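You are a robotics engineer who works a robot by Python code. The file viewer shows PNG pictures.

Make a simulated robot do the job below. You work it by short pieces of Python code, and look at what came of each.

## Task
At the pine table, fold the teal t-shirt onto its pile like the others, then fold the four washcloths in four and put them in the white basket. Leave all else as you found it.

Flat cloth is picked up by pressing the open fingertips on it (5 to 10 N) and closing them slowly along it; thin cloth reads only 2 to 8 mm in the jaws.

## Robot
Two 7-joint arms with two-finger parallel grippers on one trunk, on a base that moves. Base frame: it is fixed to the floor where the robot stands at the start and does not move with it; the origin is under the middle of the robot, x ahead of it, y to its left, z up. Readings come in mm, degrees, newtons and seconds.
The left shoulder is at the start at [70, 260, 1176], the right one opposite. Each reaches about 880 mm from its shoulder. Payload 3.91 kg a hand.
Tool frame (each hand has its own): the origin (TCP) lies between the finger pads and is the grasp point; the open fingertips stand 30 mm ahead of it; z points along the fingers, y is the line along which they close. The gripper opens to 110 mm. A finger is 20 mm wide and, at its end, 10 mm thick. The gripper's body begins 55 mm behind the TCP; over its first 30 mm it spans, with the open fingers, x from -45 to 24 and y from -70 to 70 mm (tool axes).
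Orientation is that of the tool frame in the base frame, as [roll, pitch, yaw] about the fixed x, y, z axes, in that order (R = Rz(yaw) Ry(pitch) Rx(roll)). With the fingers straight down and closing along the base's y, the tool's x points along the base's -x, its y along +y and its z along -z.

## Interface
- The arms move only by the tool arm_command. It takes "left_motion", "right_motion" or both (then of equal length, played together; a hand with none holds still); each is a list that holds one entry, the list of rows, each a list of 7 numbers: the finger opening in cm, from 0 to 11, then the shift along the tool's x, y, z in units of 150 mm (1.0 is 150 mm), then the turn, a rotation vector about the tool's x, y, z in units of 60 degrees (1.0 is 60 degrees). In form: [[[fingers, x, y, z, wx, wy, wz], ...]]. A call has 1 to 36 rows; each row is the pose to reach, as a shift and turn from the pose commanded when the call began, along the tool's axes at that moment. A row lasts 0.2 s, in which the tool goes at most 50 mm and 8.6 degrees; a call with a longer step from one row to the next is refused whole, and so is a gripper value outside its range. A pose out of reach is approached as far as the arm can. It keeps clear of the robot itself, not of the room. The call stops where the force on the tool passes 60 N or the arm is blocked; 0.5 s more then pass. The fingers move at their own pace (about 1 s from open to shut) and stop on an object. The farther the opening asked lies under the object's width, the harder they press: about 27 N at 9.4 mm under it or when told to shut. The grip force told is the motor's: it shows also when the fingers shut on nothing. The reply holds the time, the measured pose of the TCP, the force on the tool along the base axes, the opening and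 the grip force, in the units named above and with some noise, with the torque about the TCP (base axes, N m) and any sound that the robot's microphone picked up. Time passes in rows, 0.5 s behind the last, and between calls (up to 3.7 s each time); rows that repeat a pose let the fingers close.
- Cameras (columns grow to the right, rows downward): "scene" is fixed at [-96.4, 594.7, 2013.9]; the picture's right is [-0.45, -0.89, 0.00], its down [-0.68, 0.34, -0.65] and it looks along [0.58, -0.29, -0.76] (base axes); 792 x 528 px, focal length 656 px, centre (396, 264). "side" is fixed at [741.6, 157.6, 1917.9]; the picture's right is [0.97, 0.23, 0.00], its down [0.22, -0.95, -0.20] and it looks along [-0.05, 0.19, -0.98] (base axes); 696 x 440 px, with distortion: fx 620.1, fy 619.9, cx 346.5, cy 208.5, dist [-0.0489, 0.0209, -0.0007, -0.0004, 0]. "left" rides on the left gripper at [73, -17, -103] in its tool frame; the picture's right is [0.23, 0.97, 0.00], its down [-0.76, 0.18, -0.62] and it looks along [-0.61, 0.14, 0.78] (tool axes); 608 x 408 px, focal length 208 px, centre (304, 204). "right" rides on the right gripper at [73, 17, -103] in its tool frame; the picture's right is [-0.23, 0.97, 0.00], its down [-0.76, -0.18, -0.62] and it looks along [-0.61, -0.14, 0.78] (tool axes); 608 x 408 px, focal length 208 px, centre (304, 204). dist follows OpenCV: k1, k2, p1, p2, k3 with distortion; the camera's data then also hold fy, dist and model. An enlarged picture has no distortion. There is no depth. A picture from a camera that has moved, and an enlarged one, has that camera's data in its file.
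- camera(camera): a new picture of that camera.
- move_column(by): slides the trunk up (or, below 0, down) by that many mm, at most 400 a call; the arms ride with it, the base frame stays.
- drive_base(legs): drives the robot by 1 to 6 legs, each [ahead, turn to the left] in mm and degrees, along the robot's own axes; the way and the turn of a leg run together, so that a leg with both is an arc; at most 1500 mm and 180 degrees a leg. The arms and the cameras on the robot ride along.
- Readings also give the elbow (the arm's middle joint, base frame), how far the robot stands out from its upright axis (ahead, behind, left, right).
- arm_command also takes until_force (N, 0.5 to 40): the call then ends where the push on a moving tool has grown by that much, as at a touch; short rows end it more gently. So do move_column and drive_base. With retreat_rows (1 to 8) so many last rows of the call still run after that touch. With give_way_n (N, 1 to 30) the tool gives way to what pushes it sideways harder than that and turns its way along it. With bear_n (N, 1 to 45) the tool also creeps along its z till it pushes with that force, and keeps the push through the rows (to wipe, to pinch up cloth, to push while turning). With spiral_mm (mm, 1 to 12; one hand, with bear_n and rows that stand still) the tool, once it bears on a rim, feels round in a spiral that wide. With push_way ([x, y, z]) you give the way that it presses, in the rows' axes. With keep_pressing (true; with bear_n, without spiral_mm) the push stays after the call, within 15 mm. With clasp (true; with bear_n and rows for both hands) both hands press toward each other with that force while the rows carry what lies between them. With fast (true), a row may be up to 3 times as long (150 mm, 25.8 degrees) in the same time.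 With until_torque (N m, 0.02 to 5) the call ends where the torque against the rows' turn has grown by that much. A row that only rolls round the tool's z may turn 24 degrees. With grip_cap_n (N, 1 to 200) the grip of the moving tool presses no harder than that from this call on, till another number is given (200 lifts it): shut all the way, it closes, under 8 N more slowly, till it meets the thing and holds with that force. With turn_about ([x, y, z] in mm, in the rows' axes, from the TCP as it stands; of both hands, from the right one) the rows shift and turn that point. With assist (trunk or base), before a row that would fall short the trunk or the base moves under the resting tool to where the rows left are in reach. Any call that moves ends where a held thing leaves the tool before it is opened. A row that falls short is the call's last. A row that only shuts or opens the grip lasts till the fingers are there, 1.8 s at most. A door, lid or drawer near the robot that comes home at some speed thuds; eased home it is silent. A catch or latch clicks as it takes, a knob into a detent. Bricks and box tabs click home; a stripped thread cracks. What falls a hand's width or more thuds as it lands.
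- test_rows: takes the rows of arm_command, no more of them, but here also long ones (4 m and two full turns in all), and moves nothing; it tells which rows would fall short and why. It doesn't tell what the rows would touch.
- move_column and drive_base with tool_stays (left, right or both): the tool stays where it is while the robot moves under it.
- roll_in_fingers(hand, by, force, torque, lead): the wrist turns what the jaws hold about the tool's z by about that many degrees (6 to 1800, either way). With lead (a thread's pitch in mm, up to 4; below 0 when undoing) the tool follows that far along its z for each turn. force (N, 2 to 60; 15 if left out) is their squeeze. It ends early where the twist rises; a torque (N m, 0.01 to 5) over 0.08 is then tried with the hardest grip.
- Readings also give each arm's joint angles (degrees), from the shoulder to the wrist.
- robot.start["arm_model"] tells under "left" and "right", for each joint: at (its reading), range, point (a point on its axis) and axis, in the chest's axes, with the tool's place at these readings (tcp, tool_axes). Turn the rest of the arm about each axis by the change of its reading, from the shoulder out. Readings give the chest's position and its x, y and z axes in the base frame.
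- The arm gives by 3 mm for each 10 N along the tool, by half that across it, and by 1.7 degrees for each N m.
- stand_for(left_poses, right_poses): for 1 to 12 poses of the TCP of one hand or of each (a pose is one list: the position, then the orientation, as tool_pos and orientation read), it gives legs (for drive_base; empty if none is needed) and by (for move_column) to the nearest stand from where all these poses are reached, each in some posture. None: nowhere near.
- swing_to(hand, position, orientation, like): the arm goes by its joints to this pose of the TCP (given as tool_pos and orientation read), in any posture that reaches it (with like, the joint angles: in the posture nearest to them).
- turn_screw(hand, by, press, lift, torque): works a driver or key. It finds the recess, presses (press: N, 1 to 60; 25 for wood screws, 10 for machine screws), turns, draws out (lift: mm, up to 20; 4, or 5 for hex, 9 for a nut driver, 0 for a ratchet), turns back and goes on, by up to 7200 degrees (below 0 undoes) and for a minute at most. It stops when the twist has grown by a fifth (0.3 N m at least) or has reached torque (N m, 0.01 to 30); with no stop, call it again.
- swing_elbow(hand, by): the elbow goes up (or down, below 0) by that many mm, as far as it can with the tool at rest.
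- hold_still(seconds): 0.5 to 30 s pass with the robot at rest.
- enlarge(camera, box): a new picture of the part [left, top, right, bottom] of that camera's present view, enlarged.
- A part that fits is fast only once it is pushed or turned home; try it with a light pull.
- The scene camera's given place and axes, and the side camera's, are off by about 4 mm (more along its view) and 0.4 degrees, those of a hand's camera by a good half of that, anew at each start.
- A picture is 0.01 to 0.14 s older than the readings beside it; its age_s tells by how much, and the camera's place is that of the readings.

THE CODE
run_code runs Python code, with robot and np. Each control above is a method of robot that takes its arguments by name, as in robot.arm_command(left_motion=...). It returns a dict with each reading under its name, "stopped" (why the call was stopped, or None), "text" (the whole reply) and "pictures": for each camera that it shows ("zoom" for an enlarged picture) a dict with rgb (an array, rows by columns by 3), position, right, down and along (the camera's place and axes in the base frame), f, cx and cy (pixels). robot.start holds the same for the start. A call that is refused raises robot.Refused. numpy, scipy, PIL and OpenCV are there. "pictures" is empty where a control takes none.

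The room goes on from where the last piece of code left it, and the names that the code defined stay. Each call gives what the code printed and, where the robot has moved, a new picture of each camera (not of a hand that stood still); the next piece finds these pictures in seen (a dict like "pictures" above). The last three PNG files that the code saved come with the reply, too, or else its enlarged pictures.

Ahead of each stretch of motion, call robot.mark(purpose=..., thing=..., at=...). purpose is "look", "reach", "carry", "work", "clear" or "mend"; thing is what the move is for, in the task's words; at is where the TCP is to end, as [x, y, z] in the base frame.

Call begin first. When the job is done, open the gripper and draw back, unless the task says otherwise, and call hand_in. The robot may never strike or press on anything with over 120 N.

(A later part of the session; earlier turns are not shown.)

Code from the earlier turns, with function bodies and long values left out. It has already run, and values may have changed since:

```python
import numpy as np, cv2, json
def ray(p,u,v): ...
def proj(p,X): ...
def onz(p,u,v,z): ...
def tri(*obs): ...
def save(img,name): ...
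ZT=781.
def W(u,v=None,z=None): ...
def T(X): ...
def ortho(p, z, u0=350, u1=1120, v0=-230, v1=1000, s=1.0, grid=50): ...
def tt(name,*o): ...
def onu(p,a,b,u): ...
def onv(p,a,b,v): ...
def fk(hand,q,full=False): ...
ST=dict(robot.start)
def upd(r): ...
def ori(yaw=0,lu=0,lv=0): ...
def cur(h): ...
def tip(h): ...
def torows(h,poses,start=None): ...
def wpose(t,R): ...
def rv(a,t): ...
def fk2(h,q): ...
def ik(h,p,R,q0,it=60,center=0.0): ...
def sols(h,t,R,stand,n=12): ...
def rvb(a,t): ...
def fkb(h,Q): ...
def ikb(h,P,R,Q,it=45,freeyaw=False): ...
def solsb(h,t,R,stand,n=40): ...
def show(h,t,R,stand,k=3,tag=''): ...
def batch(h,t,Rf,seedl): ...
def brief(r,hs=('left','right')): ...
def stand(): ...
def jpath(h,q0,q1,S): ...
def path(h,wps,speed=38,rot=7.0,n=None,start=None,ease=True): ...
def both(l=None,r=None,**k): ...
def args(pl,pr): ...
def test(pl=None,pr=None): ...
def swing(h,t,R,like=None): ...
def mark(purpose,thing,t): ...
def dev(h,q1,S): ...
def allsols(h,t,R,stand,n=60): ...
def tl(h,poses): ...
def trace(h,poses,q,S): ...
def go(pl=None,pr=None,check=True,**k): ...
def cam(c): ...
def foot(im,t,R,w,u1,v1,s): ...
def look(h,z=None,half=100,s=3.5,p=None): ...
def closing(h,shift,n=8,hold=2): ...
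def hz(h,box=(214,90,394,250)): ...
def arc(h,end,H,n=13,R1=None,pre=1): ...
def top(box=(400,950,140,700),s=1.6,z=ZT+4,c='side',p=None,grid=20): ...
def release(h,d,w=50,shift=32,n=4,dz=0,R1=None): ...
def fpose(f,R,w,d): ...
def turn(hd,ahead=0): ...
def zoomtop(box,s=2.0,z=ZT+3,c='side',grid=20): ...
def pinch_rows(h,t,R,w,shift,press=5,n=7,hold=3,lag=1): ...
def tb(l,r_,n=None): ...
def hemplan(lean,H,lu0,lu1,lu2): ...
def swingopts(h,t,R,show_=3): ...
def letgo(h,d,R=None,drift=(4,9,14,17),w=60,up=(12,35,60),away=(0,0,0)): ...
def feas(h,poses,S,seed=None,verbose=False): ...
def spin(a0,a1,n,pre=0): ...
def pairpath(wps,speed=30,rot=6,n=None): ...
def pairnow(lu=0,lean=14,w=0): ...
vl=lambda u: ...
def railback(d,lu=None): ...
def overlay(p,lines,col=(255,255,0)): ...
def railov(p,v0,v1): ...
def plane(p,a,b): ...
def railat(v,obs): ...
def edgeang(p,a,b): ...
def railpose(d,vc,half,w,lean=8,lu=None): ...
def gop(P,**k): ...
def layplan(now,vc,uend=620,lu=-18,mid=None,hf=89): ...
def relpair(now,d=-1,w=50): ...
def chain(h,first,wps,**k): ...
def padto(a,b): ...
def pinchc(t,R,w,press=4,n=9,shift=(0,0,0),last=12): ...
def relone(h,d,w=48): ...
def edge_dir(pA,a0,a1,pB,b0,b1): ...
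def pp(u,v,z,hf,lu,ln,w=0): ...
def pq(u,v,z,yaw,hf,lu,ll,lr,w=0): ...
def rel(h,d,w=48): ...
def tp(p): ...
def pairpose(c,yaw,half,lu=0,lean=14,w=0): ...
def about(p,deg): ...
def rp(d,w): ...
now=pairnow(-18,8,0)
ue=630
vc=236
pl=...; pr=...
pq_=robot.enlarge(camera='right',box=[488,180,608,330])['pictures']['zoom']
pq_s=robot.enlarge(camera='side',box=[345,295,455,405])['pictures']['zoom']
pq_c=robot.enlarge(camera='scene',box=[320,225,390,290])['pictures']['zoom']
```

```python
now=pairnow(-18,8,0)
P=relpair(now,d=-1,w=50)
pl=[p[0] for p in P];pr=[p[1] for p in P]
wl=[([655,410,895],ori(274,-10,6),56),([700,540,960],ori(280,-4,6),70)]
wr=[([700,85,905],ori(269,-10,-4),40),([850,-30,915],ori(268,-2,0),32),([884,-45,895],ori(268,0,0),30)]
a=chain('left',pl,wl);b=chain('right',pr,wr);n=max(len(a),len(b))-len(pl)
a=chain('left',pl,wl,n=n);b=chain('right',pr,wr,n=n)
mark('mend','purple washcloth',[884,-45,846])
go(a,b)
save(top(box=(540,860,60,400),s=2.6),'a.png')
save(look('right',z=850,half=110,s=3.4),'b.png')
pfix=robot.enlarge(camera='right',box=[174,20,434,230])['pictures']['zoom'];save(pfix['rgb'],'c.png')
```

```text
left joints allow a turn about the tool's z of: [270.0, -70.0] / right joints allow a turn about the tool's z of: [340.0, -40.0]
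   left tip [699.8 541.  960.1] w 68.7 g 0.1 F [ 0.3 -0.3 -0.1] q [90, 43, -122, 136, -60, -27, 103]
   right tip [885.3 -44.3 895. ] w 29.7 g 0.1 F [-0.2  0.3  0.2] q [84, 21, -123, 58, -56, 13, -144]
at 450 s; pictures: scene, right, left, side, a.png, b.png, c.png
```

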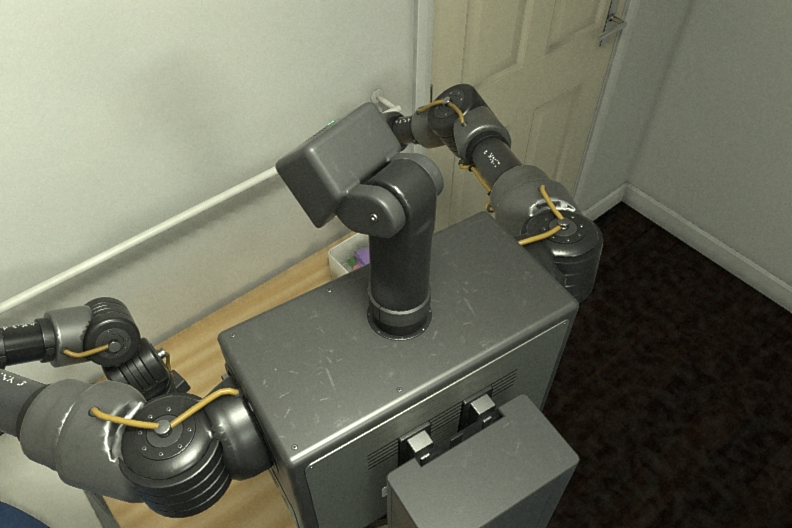

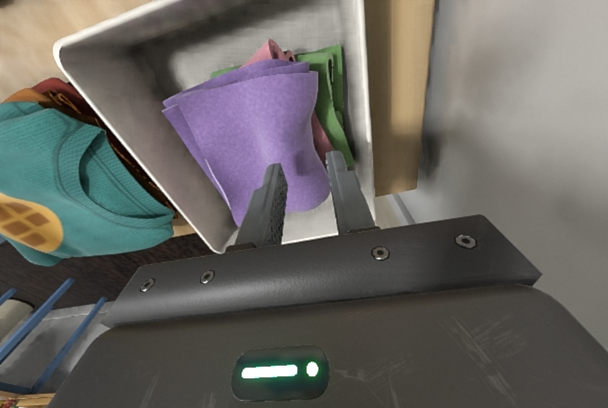

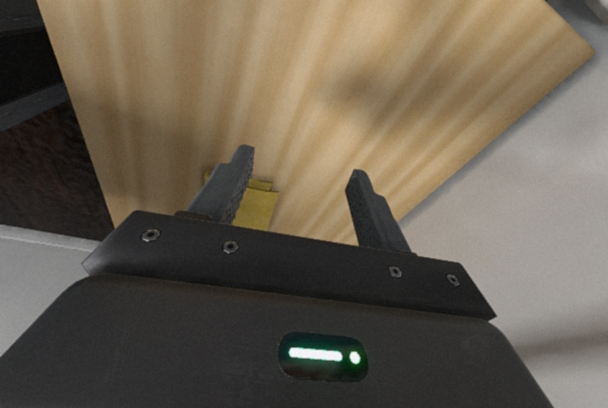

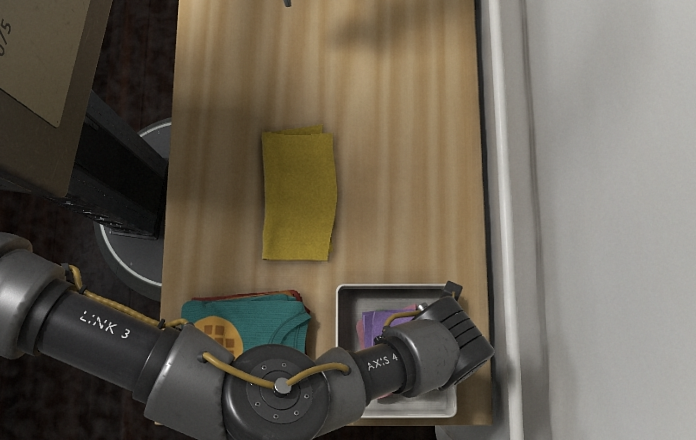

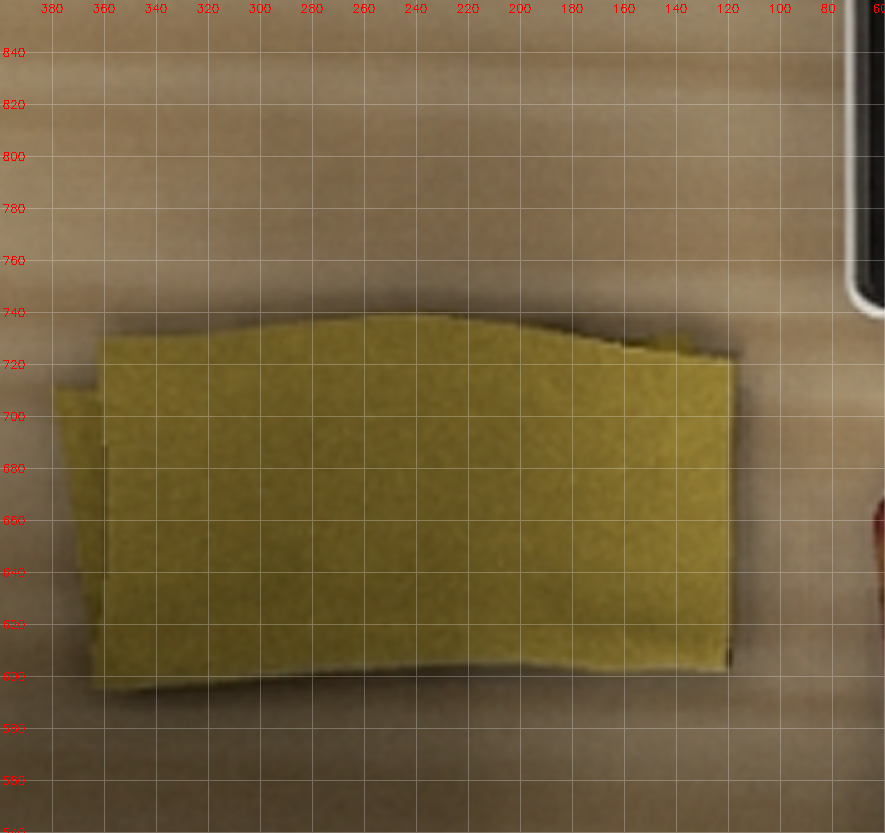

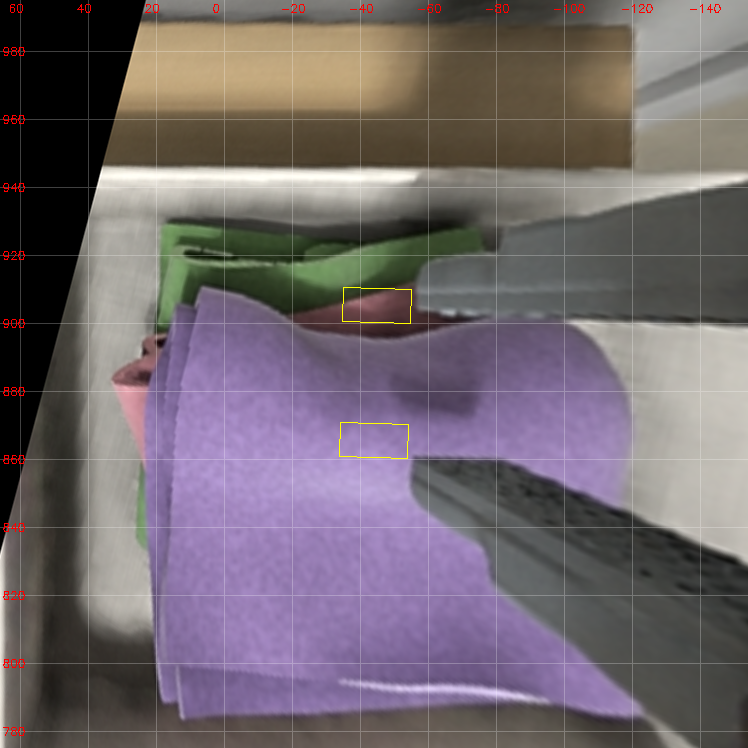

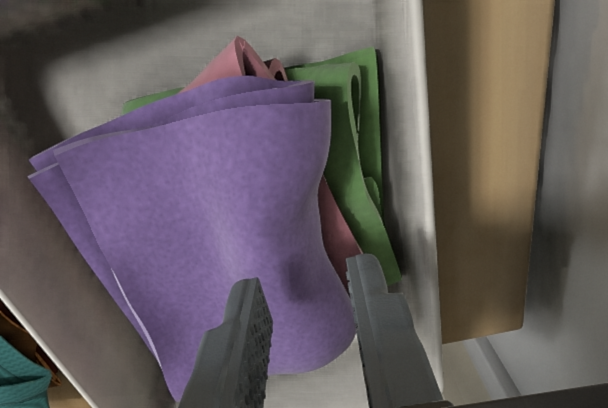

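```python
R=ori(268,-5,0);t=np.array([887,-45,849.])
go(None,path('right',[([886,-45,872],R,34),(t,R,33)],speed=14,start=(*cur('right'),30)))
save(hz('right',(174,40,434,230)),'a.png')
P=[(t+[a,0,0],R,w) for a,w in [(-1,26),(-2,18),(-3,0),(-3,0),(-3,0)]]+[(t+[a,0,b],R,0) for a,b in [(-3,8),(-2,17),(0,23),(1,25)]]
go(None,P)
save(hz('right',(174,40,434,230)),'b.png');save(look('right',z=850,half=110,s=3.4),'c.png')
```

```text
right joints allow a turn about the tool's z of: [360.0, -40.0]
   right tip [886.4 -44.8 848.8] w 32.7 g 0.1 F [-0.2  0.1  0.8] q [79, 22, -123, 58, -49, 7, -143]
   right joints allow a turn about the tool's z of: [360.0, -40.0]
   right tip [888.3 -44.7 873.7] w 0.0 g 19.9 F [-0.3  0.3 -0.2] q [82, 24, -122, 62, -51, 6, -142]
at 454 s; pictures: scene, right, side, a.png, b.png, c.png
```

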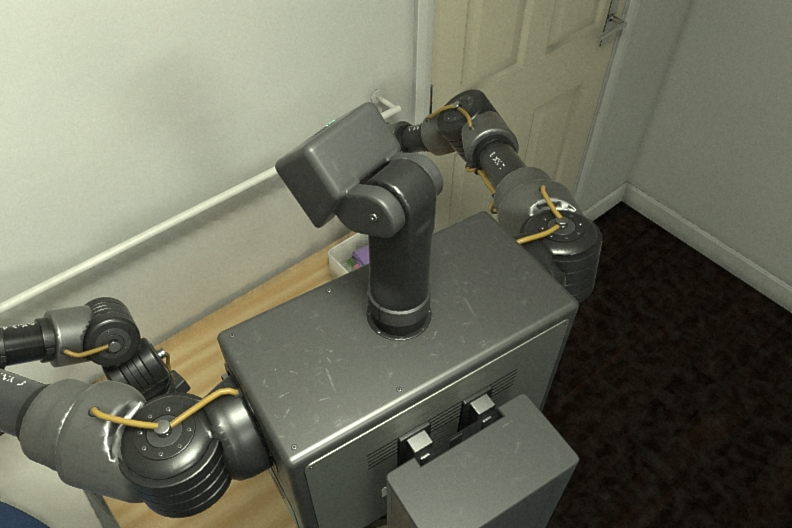

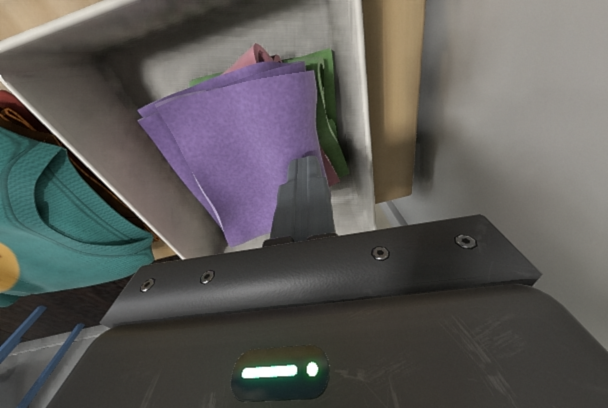

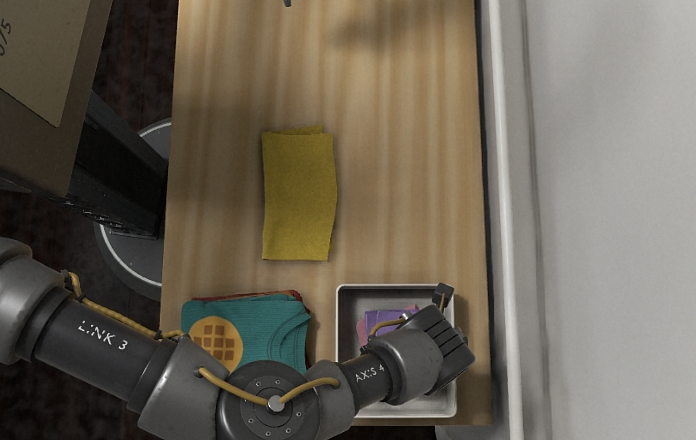

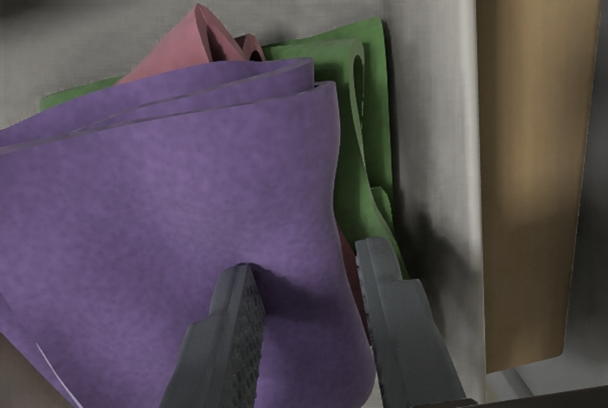

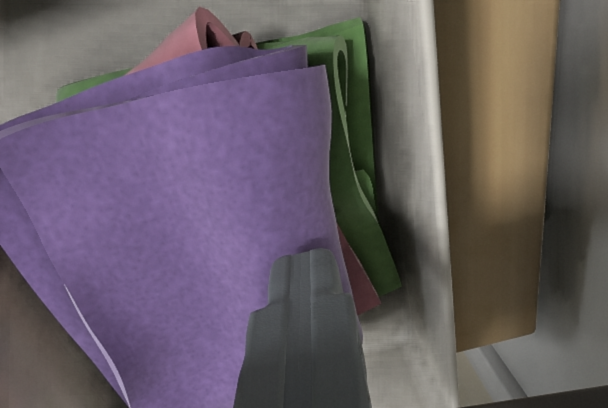

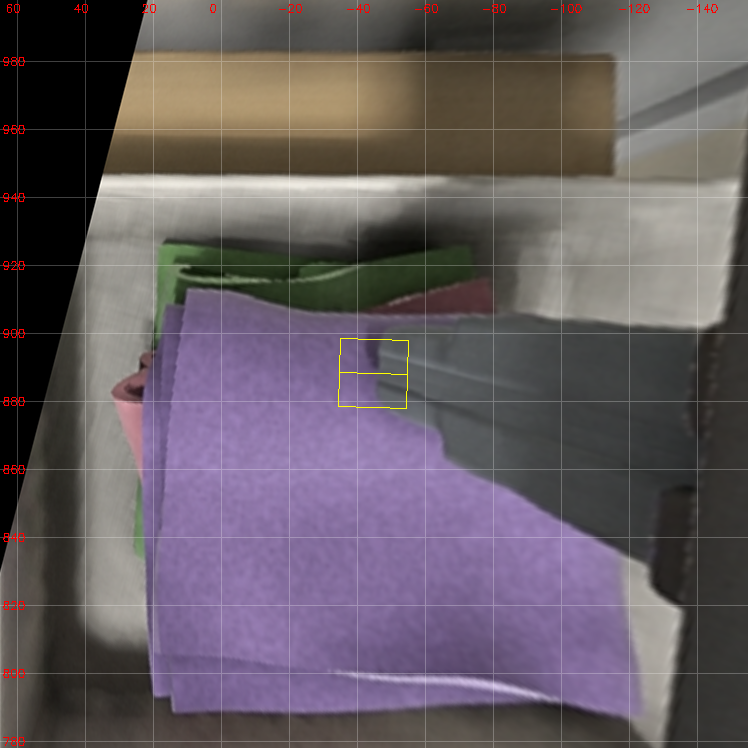

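```python
P=[([872,-45,876],R,0),([866,-45,868],R,0),([868,-45,858],R,0),([872,-45,849],R,0),([876,-45,842],R,0),([878,-45,837],R,0),([879,-45,833],R,0)]
go(None,P,until_force=4)
save(hz('right',(174,40,434,230)),'a.png');save(look('right',z=845,half=110,s=3.4),'b.png')
```

```text
right joints allow a turn about the tool's z of: [360.0, -40.0]
   right tip [878.9 -45.3 834.5] w 0.0 g 20.0 F [-1.7  0.1  3.5] q [77, 22, -123, 58, -47, 6, -144]
at 457 s; pictures: scene, right, side, a.png, b.png
```

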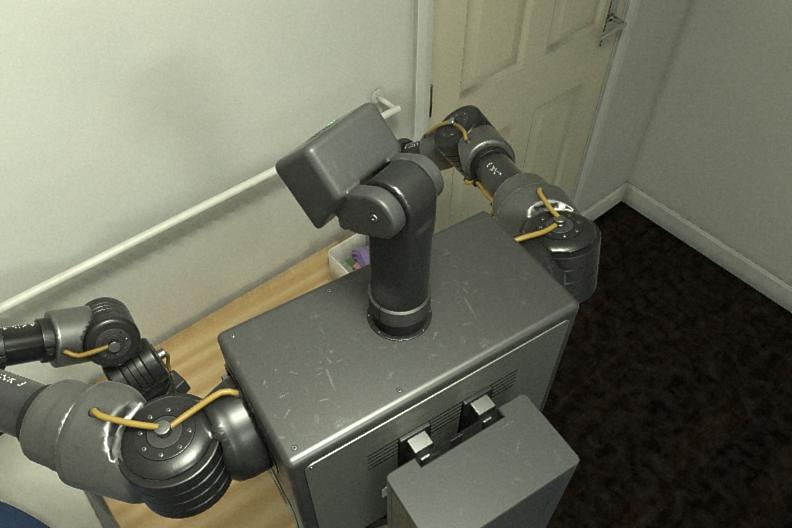

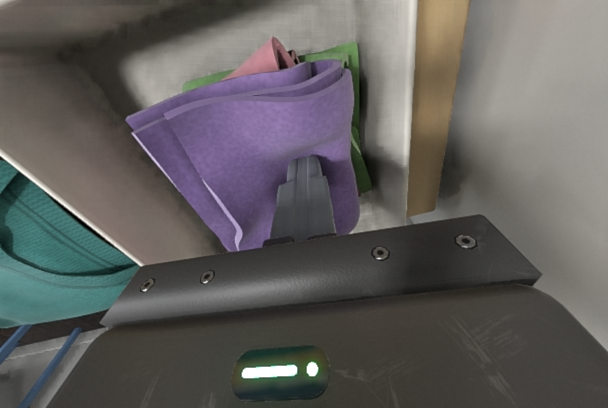

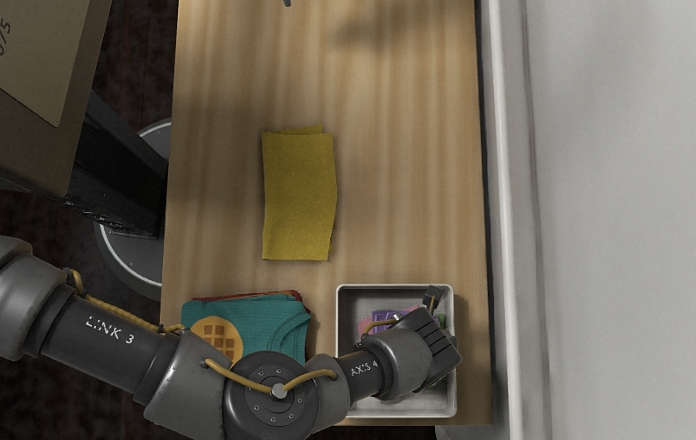

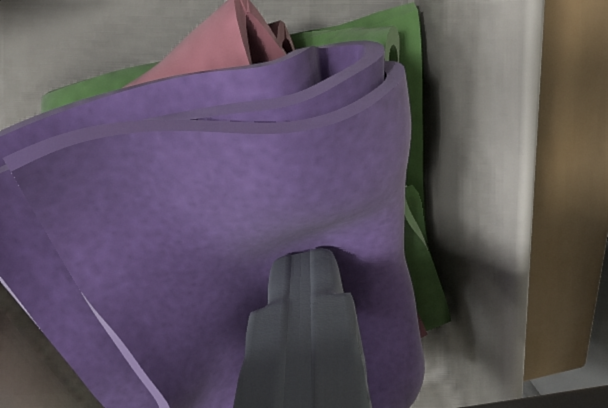

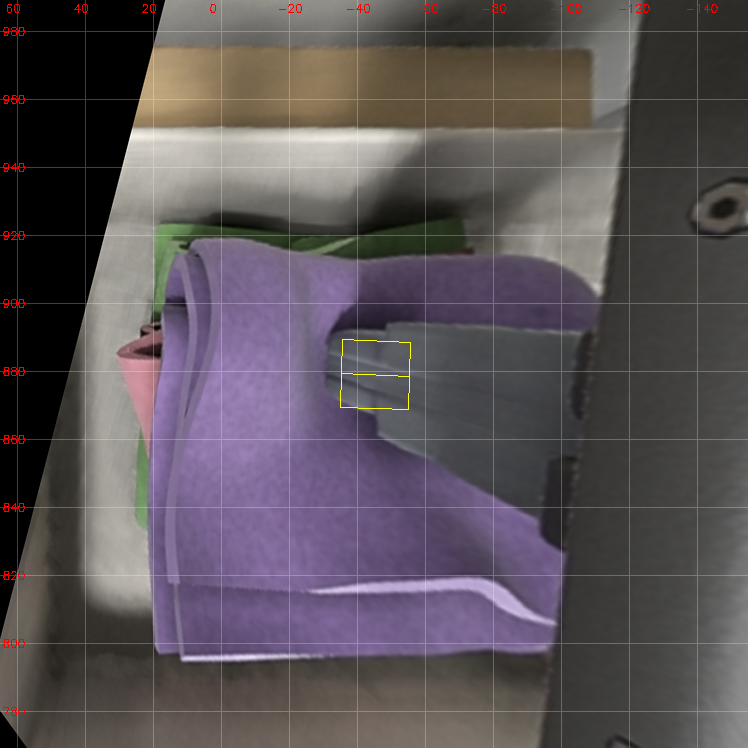

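```python
P=[([874,-45,836],R,0),([869,-45,840],R,0),([866,-45,850],R,0),([862,-44,872],R,0),([850,-38,900],R,14)]
go(None,P)
pfix=robot.enlarge(camera='right',box=[174,20,434,230])['pictures']['zoom'];save(pfix['rgb'],'a.png');save(look('right',z=840,half=110,s=3.4),'b.png')
pq_c=robot.enlarge(camera='scene',box=[320,225,390,290])['pictures']['zoom'];save(pq_c['rgb'],'c.png')
```

```text
right joints allow a turn about the tool's z of: [330.0, -50.0]
   right tip [850.  -38.1 898.3] w 14.1 g 0.0 F [-0.4  0.1 -0.2] q [85, 30, -120, 78, -53, -1, -136]
at 459 s; pictures: scene, right, side, a.png, b.png, c.png
```

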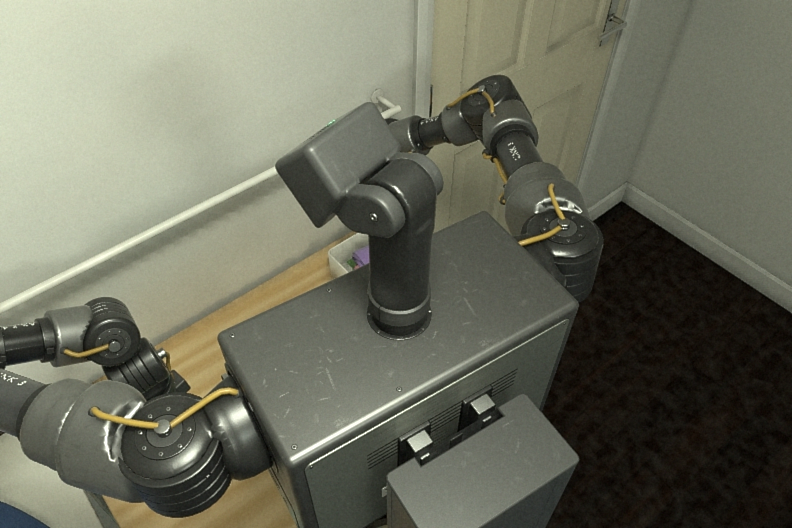

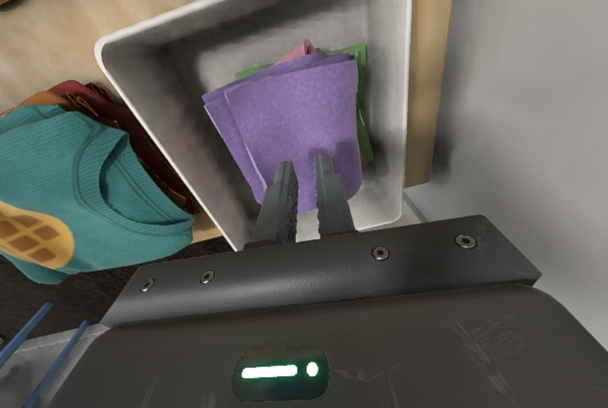

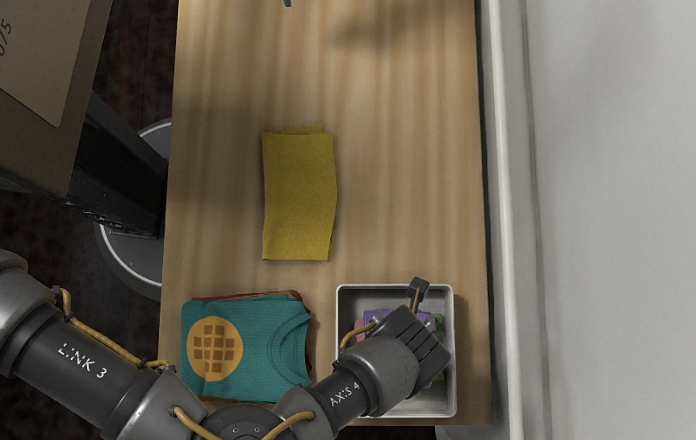

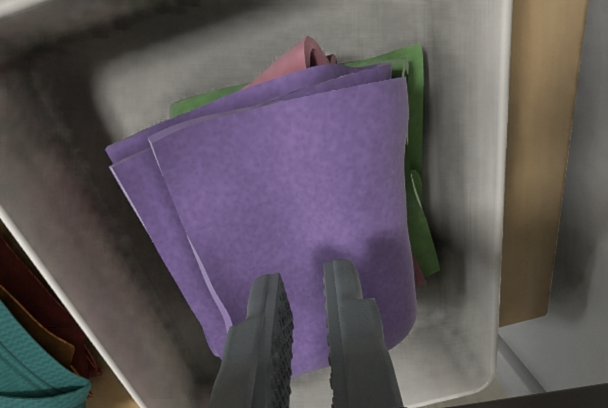

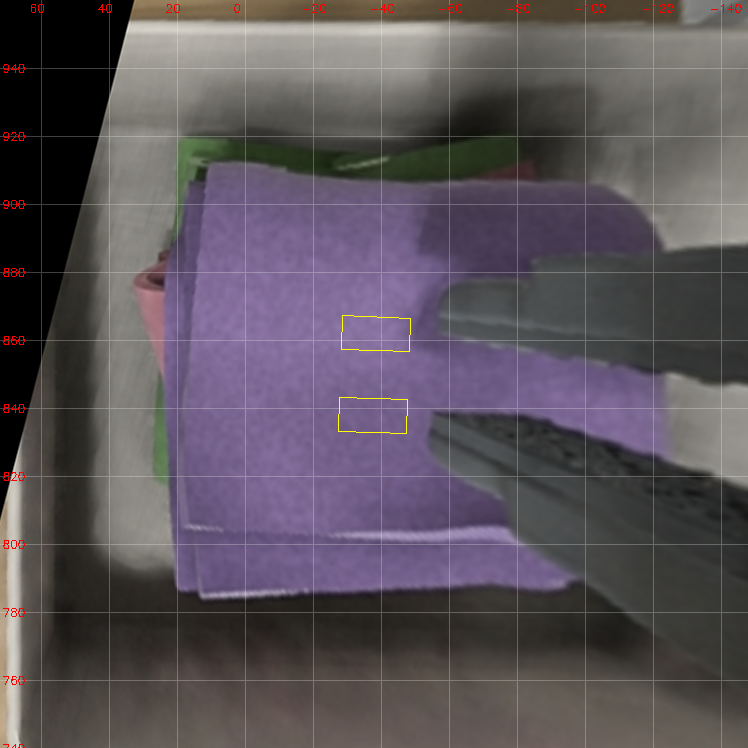

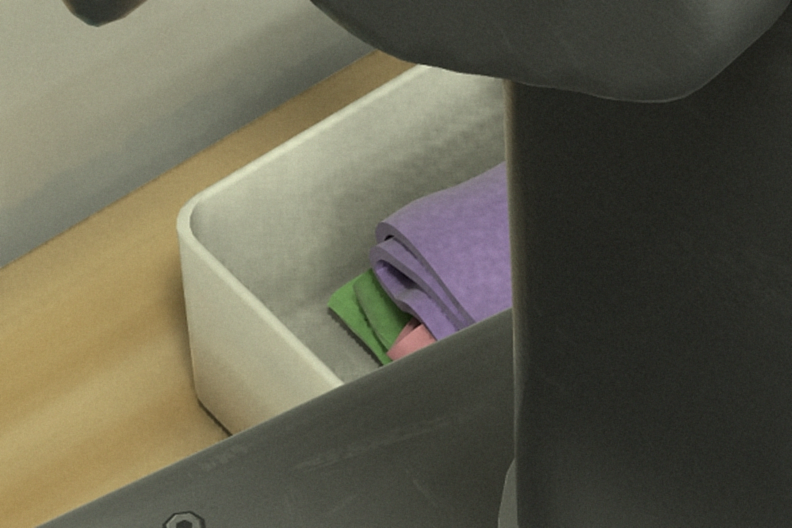

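```python
R=ori(180,0,-6);t=np.array([667,139,790.])
mark('reach','yellow washcloth',t)
go(None,path('right',[([770,50,915],ori(228,-3,-2),36),([680,128,870],ori(186,0,-5),54),([667,139,825],R,54),(t,R,54)],speed=30,start=(*cur('right'),14)))
save(look('right',z=ZT+6,half=110,s=3.4),'a.png')
save(zoomtop((740,950,-160,70),s=3.2,z=835),'b.png')
```

```text
right joints allow a turn about the tool's z of: [210.0, -160.0]
   right tip [667.6 140.  788.9] w 54.0 g 0.1 F [-0.2  0.3  0. ] q [61, 25, -108, 98, -57, -28, -30]
at 463 s; pictures: scene, right, side, a.png, b.png
```

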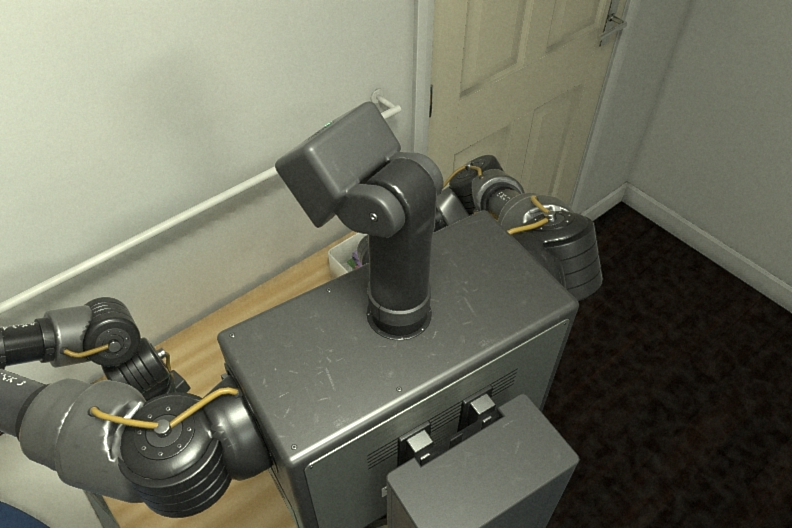

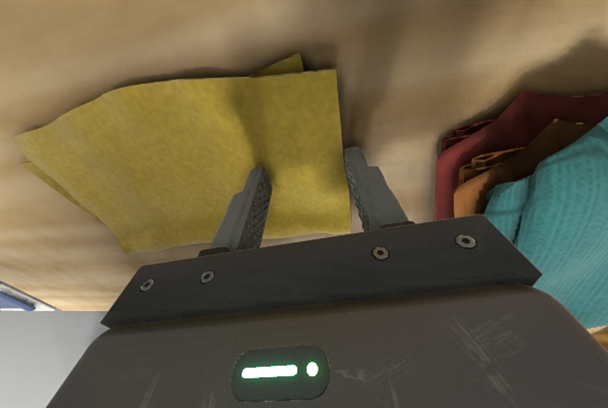

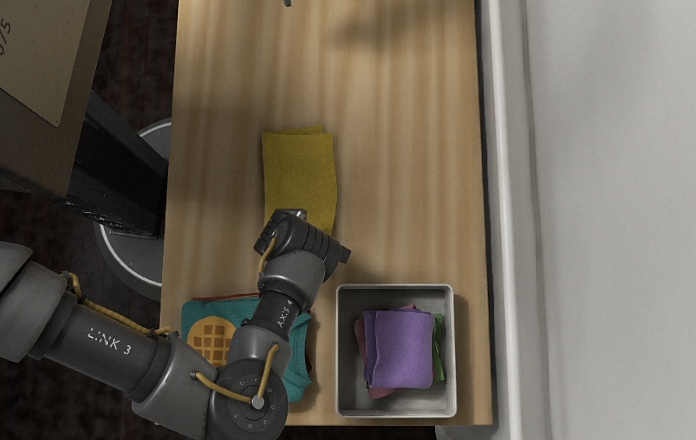

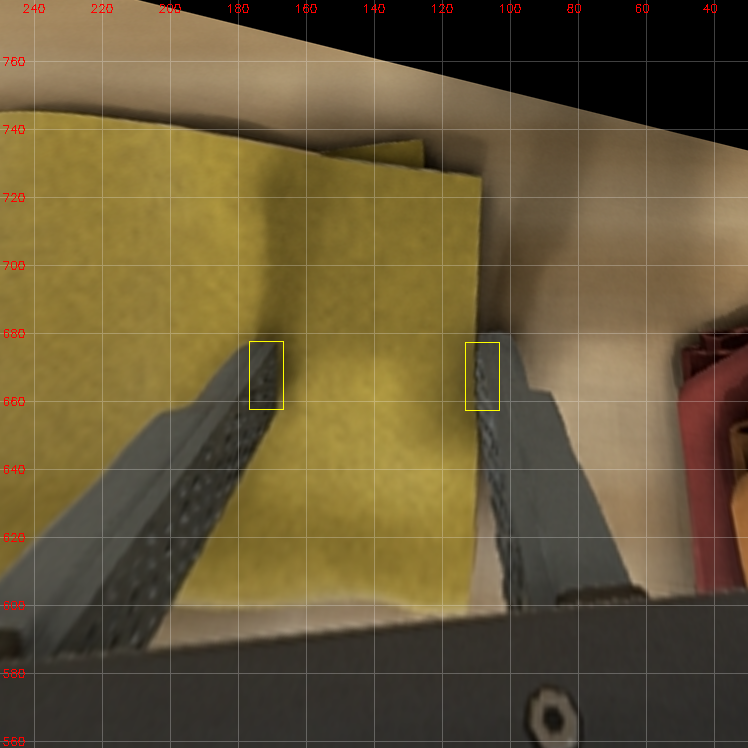

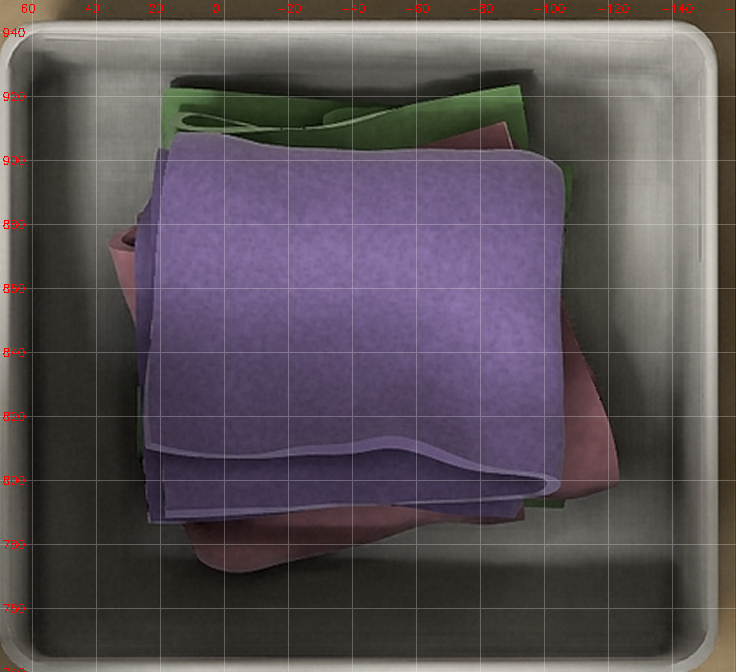

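```python
t=np.array([667,138,789.])
go(None,pinchc(t,R,54,press=3,n=7,shift=(0,22,1),last=12),bear_n=8)
save(hz('right',(214,50,394,230)),'a.png')
for lv in (14,10,6,2,-2):
    A=arc('right',[665,305,808],70,n=14,R1=ori(180,0,lv),pre=0)
    r=robot.test_rows(**args(None,A))
    if 'every row is in reach' in r['text']: break
print(lv,r['text'][:80])
if ST['right_width']>4.6:
    mark('work','yellow washcloth',A[-1][0])
    go(None,A[:6])
    save(hz('right',(154,10,434,250)),'b.png')
```

```text
right joints allow a turn about the tool's z of: [210.0, -160.0]
   right tip [667.7 158.9 785. ] w 8.1 g 25.7 F [ 1.2 -1.3  6. ] q [60, 22, -108, 97, -57, -28, -29]
14 every row is in reach
   right joints allow a turn about the tool's z of: [170.0, -180.0]
   right tip [666.  215.  858.8] w 8.1 g 25.1 F [-0.4  0.1 -0.3] q [74, 5, -115, 103, -70, -22, 0]
at 468 s; pictures: scene, right, side, a.png, b.png
```

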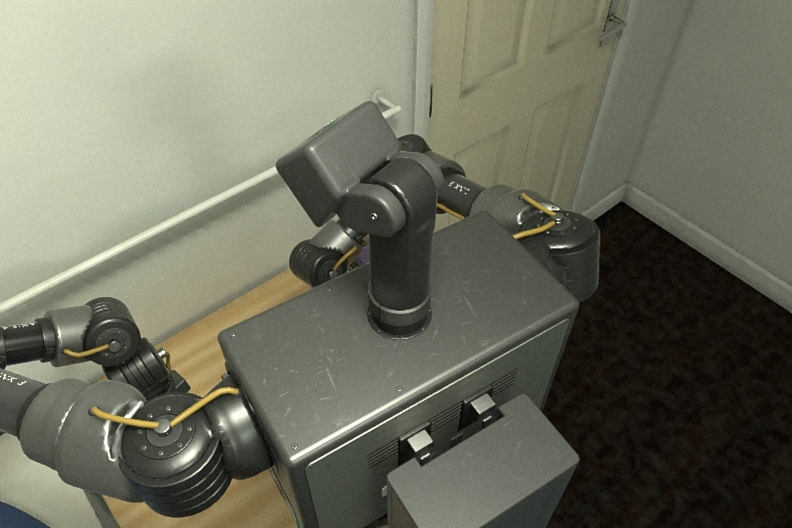

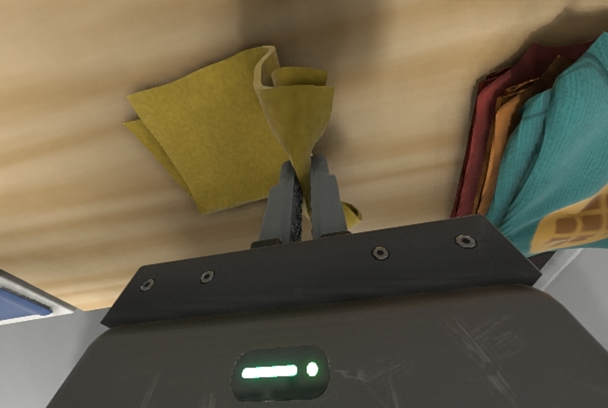

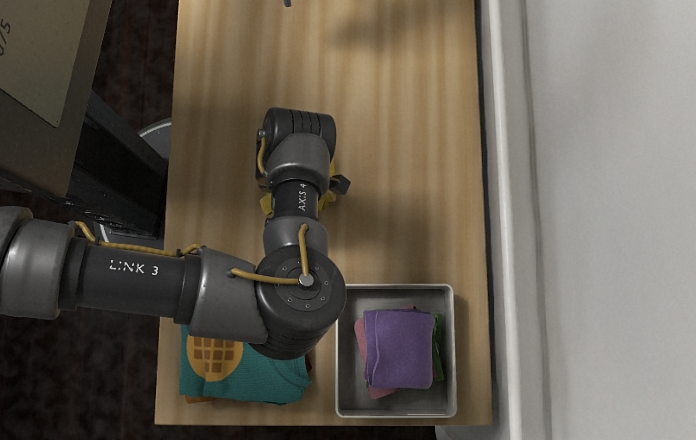

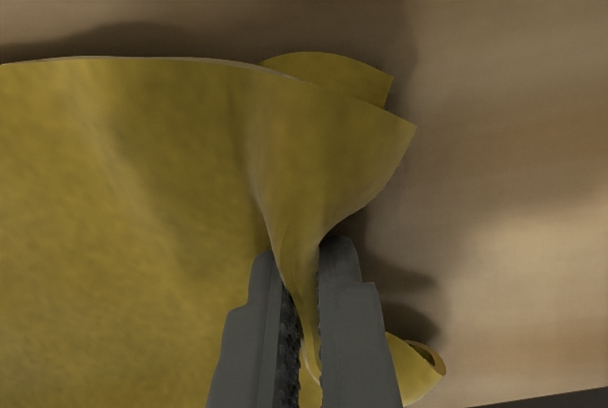

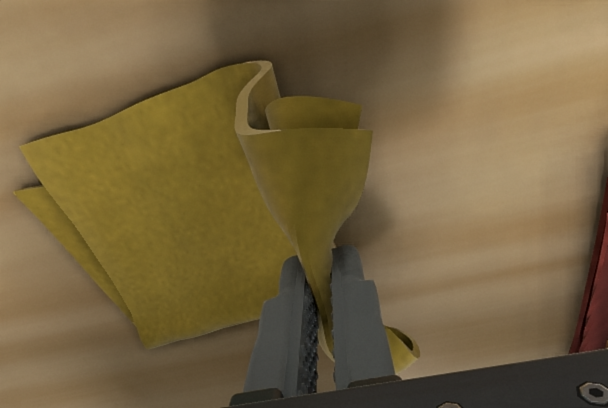

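```python
t=A[-1][0];d=np.array([0,1.,0])
P=[(t+d*a+[0,0,b],ori(180,0,lv),w) for a,b,w,lv in [(3,2,0,13),(7,4,16,11),(14,5,30,9),(21,5,44,7),(27,6,56,5),(31,12,62,3),(29,30,66,2),(16,50,68,1),(-8,56,68,0),(-22,54,66,0)]]
go(None,A[6:])
save(look('right',z=ZT+10,half=130,s=3),'a.png')
mark('clear','yellow washcloth',P[-1][0])
go(None,P)
save(hz('right',(184,0,464,250)),'b.png')
save(look('right',z=ZT+12,half=130,s=3),'c.png')
```

```text
right joints allow a turn about the tool's z of: [170.0, -180.0]
   right tip [665.7 305.3 807.8] w 8.1 g 25.5 F [-0.3  0.6 -0.1] q [67, -19, -122, 74, -75, -15, 1]
   right joints allow a turn about the tool's z of: [170.0, -190.0]
   right tip [664.1 283.4 862.4] w 66.3 g 0.1 F [-0.2  0.4 -0.2] q [73, -3, -114, 98, -69, -20, 4]
at 473 s; pictures: scene, right, side, a.png, b.png, c.png
```

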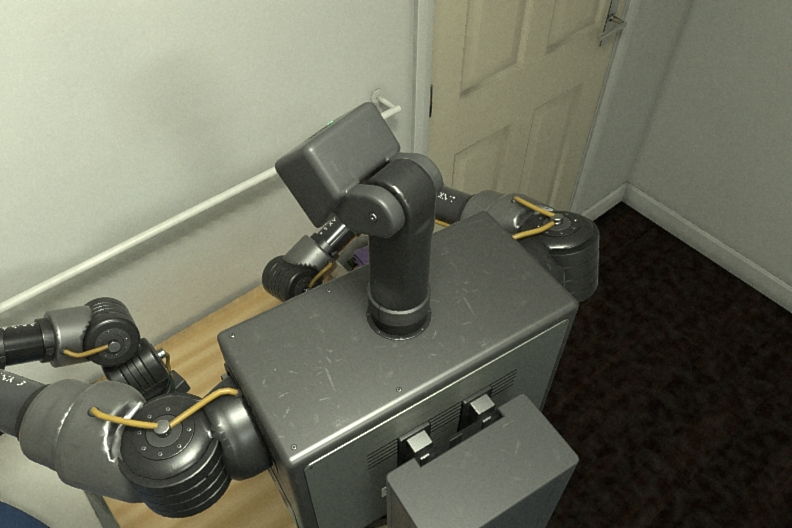

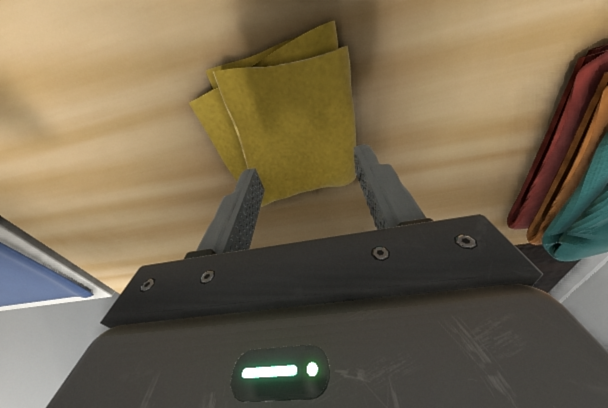

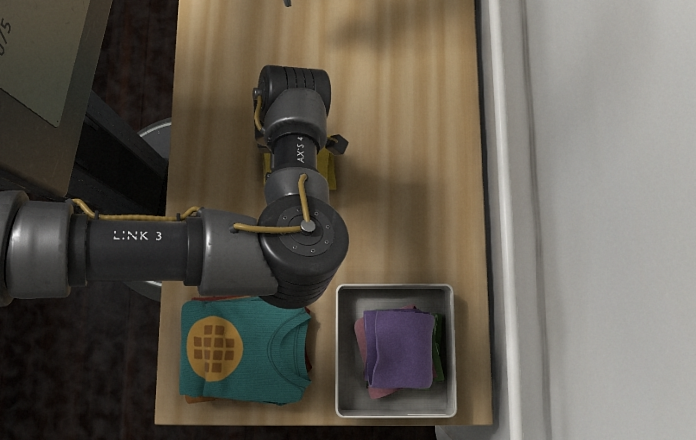

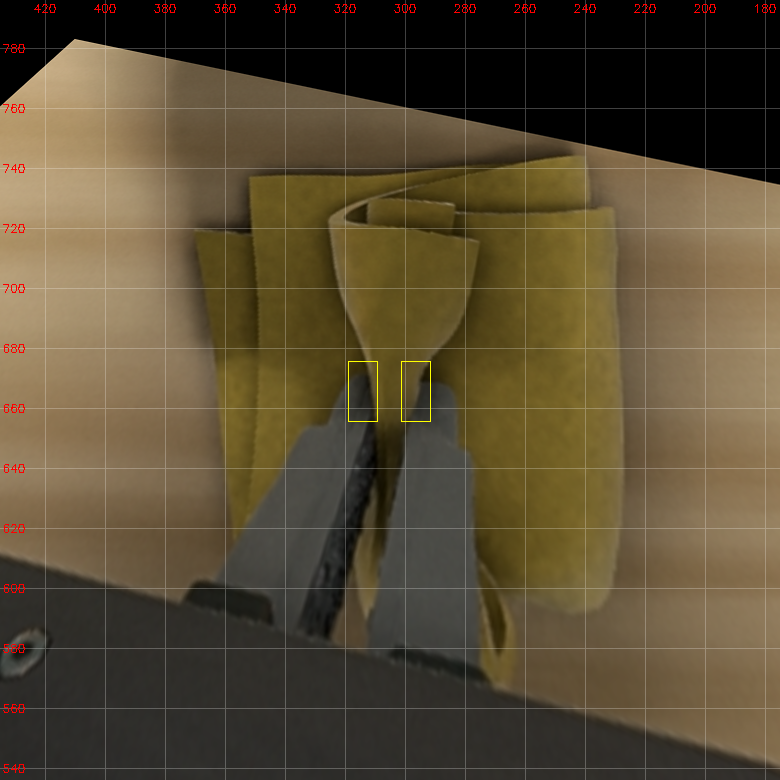

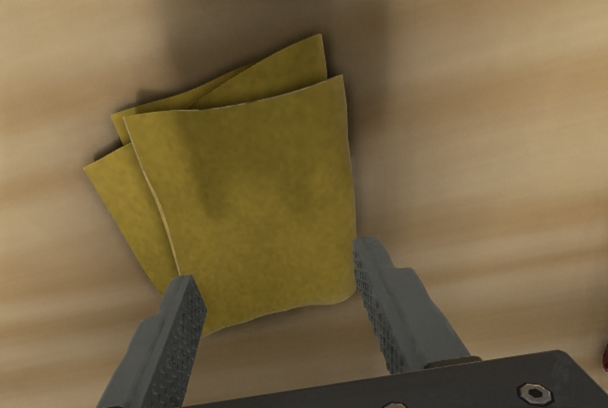

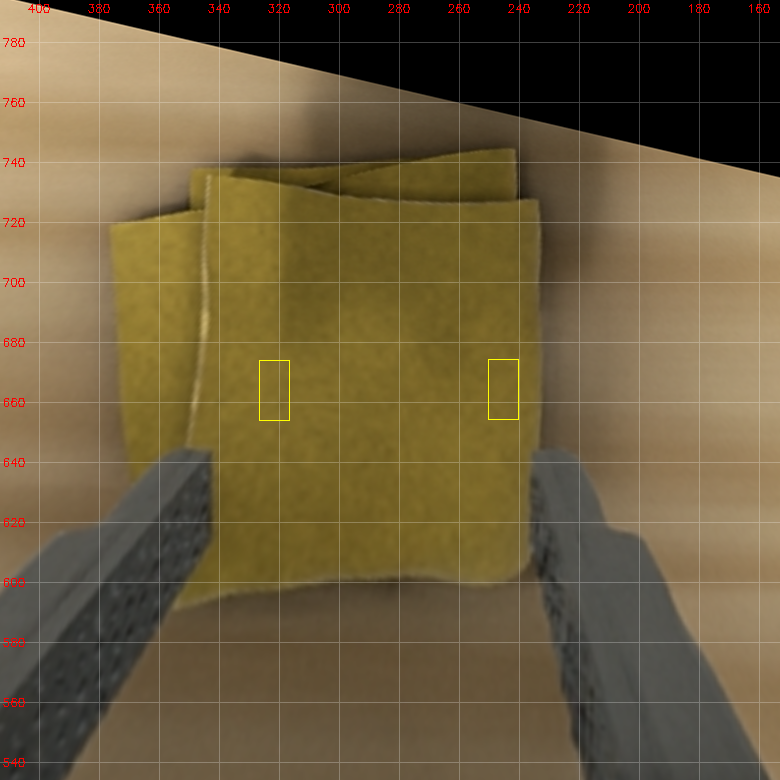

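```python
R=ori(180,0,-4);t=np.array([668,264,800.])
mark('reach','yellow washcloth',t)
go(None,path('right',[([668,265,822],R,56),(t,R,56)],speed=24,start=(*cur('right'),66)))
go(None,pinchc(t,R,56,press=3,n=7,shift=(0,10,0),last=18),bear_n=8)
save(hz('right',(204,20,424,220)),'a.png')
if ST['right_width']>12:
    R2=ori(180,0,0)
    mark('carry','yellow washcloth',[842,-86,878])
    go(None,path('right',[([670,280,870],R,0),([735,180,975],R2,0),([830,30,982],R2,0),([842,-6,955],R2,0)],speed=30))
    save(hz('right',(184,20,424,240)),'b.png')
    save(robot.enlarge(camera='scene',box=[300,205,400,290])['pictures']['zoom']['rgb'],'c.png')
```

```text
right joints allow a turn about the tool's z of: [190.0, -170.0]
   right tip [668.6 263.1 800. ] w 55.5 g 0.1 F [-0.3  0.4 -0.2] q [67, 2, -118, 92, -57, -23, -10]
   right joints allow a turn about the tool's z of: [200.0, -170.0]
   right tip [668.4 275.6 792.1] w 15.9 g 26.2 F [ 0.6 -0.5  8.6] q [66, 1, -118, 90, -57, -23, -10]
   right joints allow a turn about the tool's z of: [220.0, -140.0]
   right tip [842.6  -5.4 953.2] w 15.0 g 23.6 F [-0.4  0.5 -0.2] q [91, 27, -118, 81, -63, 5, -43]
at 483 s; pictures: scene, right, side, a.png, b.png, c.png
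```

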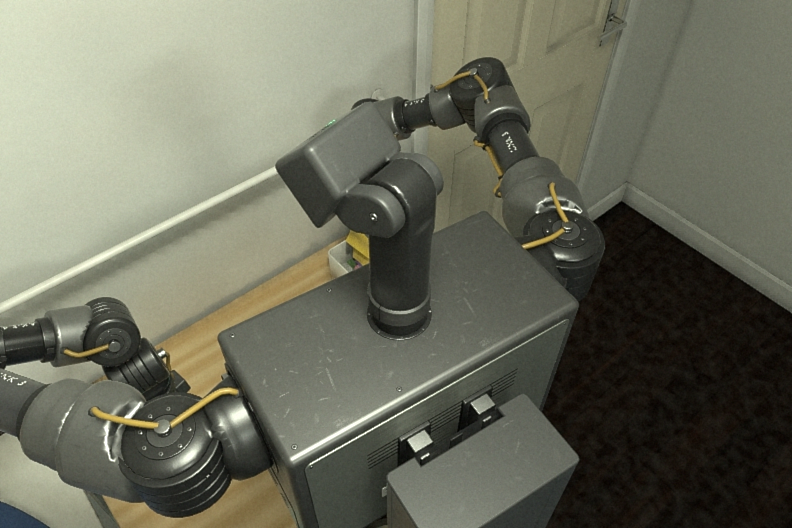

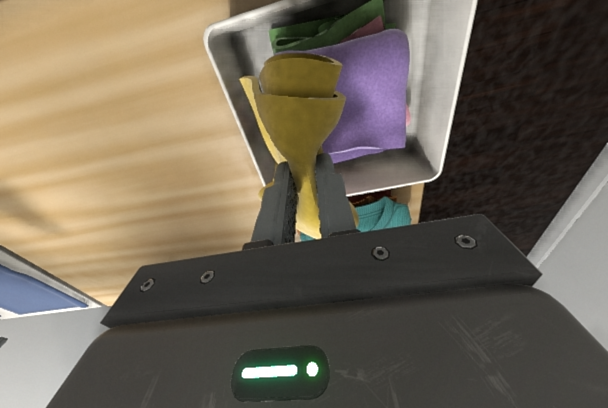

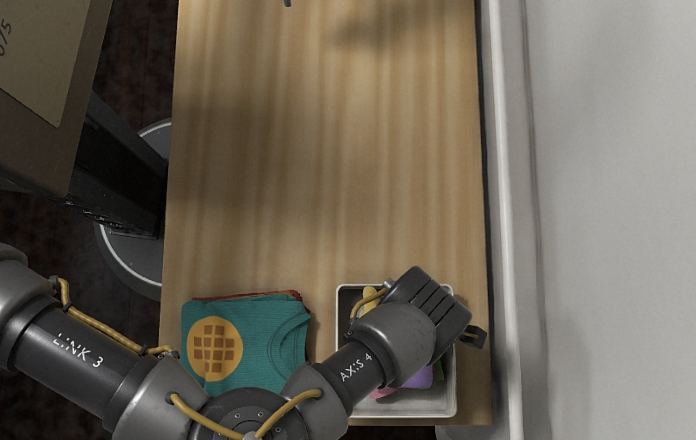

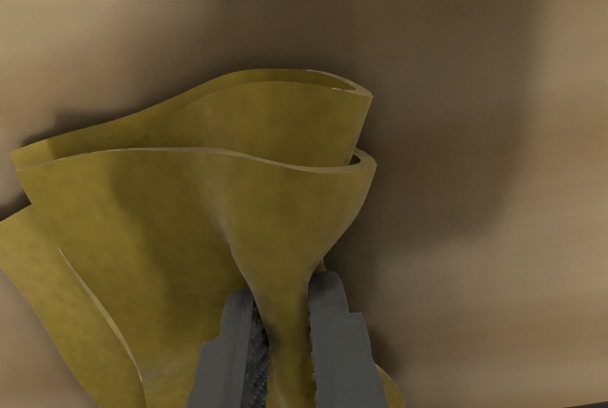

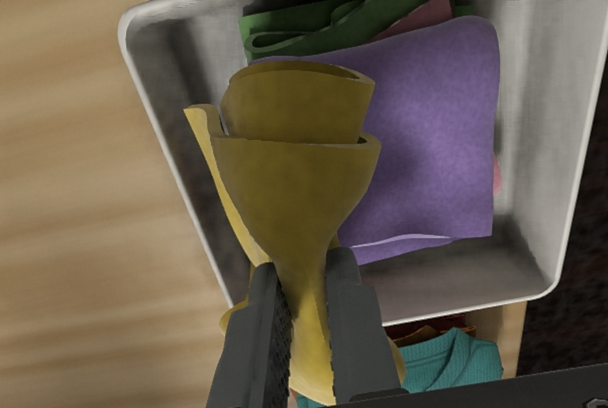

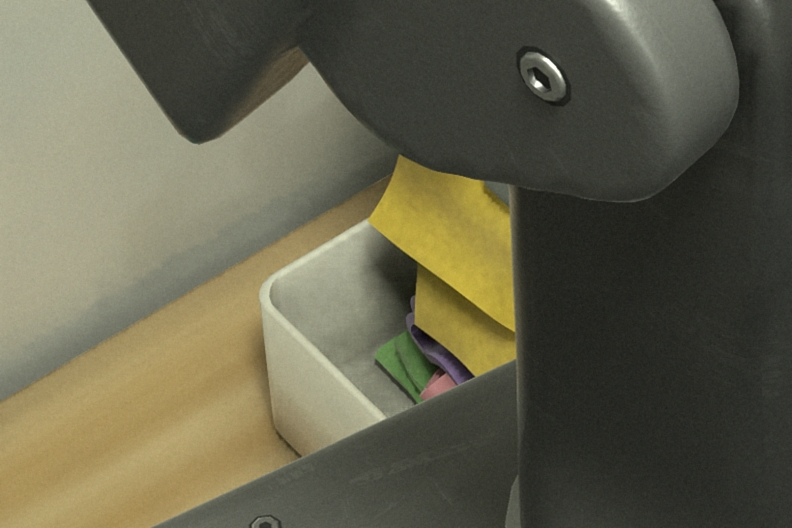

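```python
go(None,path('right',[([842,-18,925],R2,0),([842,-52,897],R2,0),([842,-85,881],R2,0)],speed=16))
save(hz('right',(164,10,424,240)),'a.png')
save(look('right',z=862,half=130,s=3),'b.png')
save(robot.enlarge(camera='scene',box=[300,205,400,290])['pictures']['zoom']['rgb'],'c.png')
```

```text
right joints allow a turn about the tool's z of: [250.0, -130.0]
   right tip [842.5 -85.1 881. ] w 15.0 g 23.4 F [-0.4  0.4 -0.2] q [83, 30, -122, 67, -55, 7, -56]
at 485 s; pictures: scene, right, side, a.png, b.png, c.png
```

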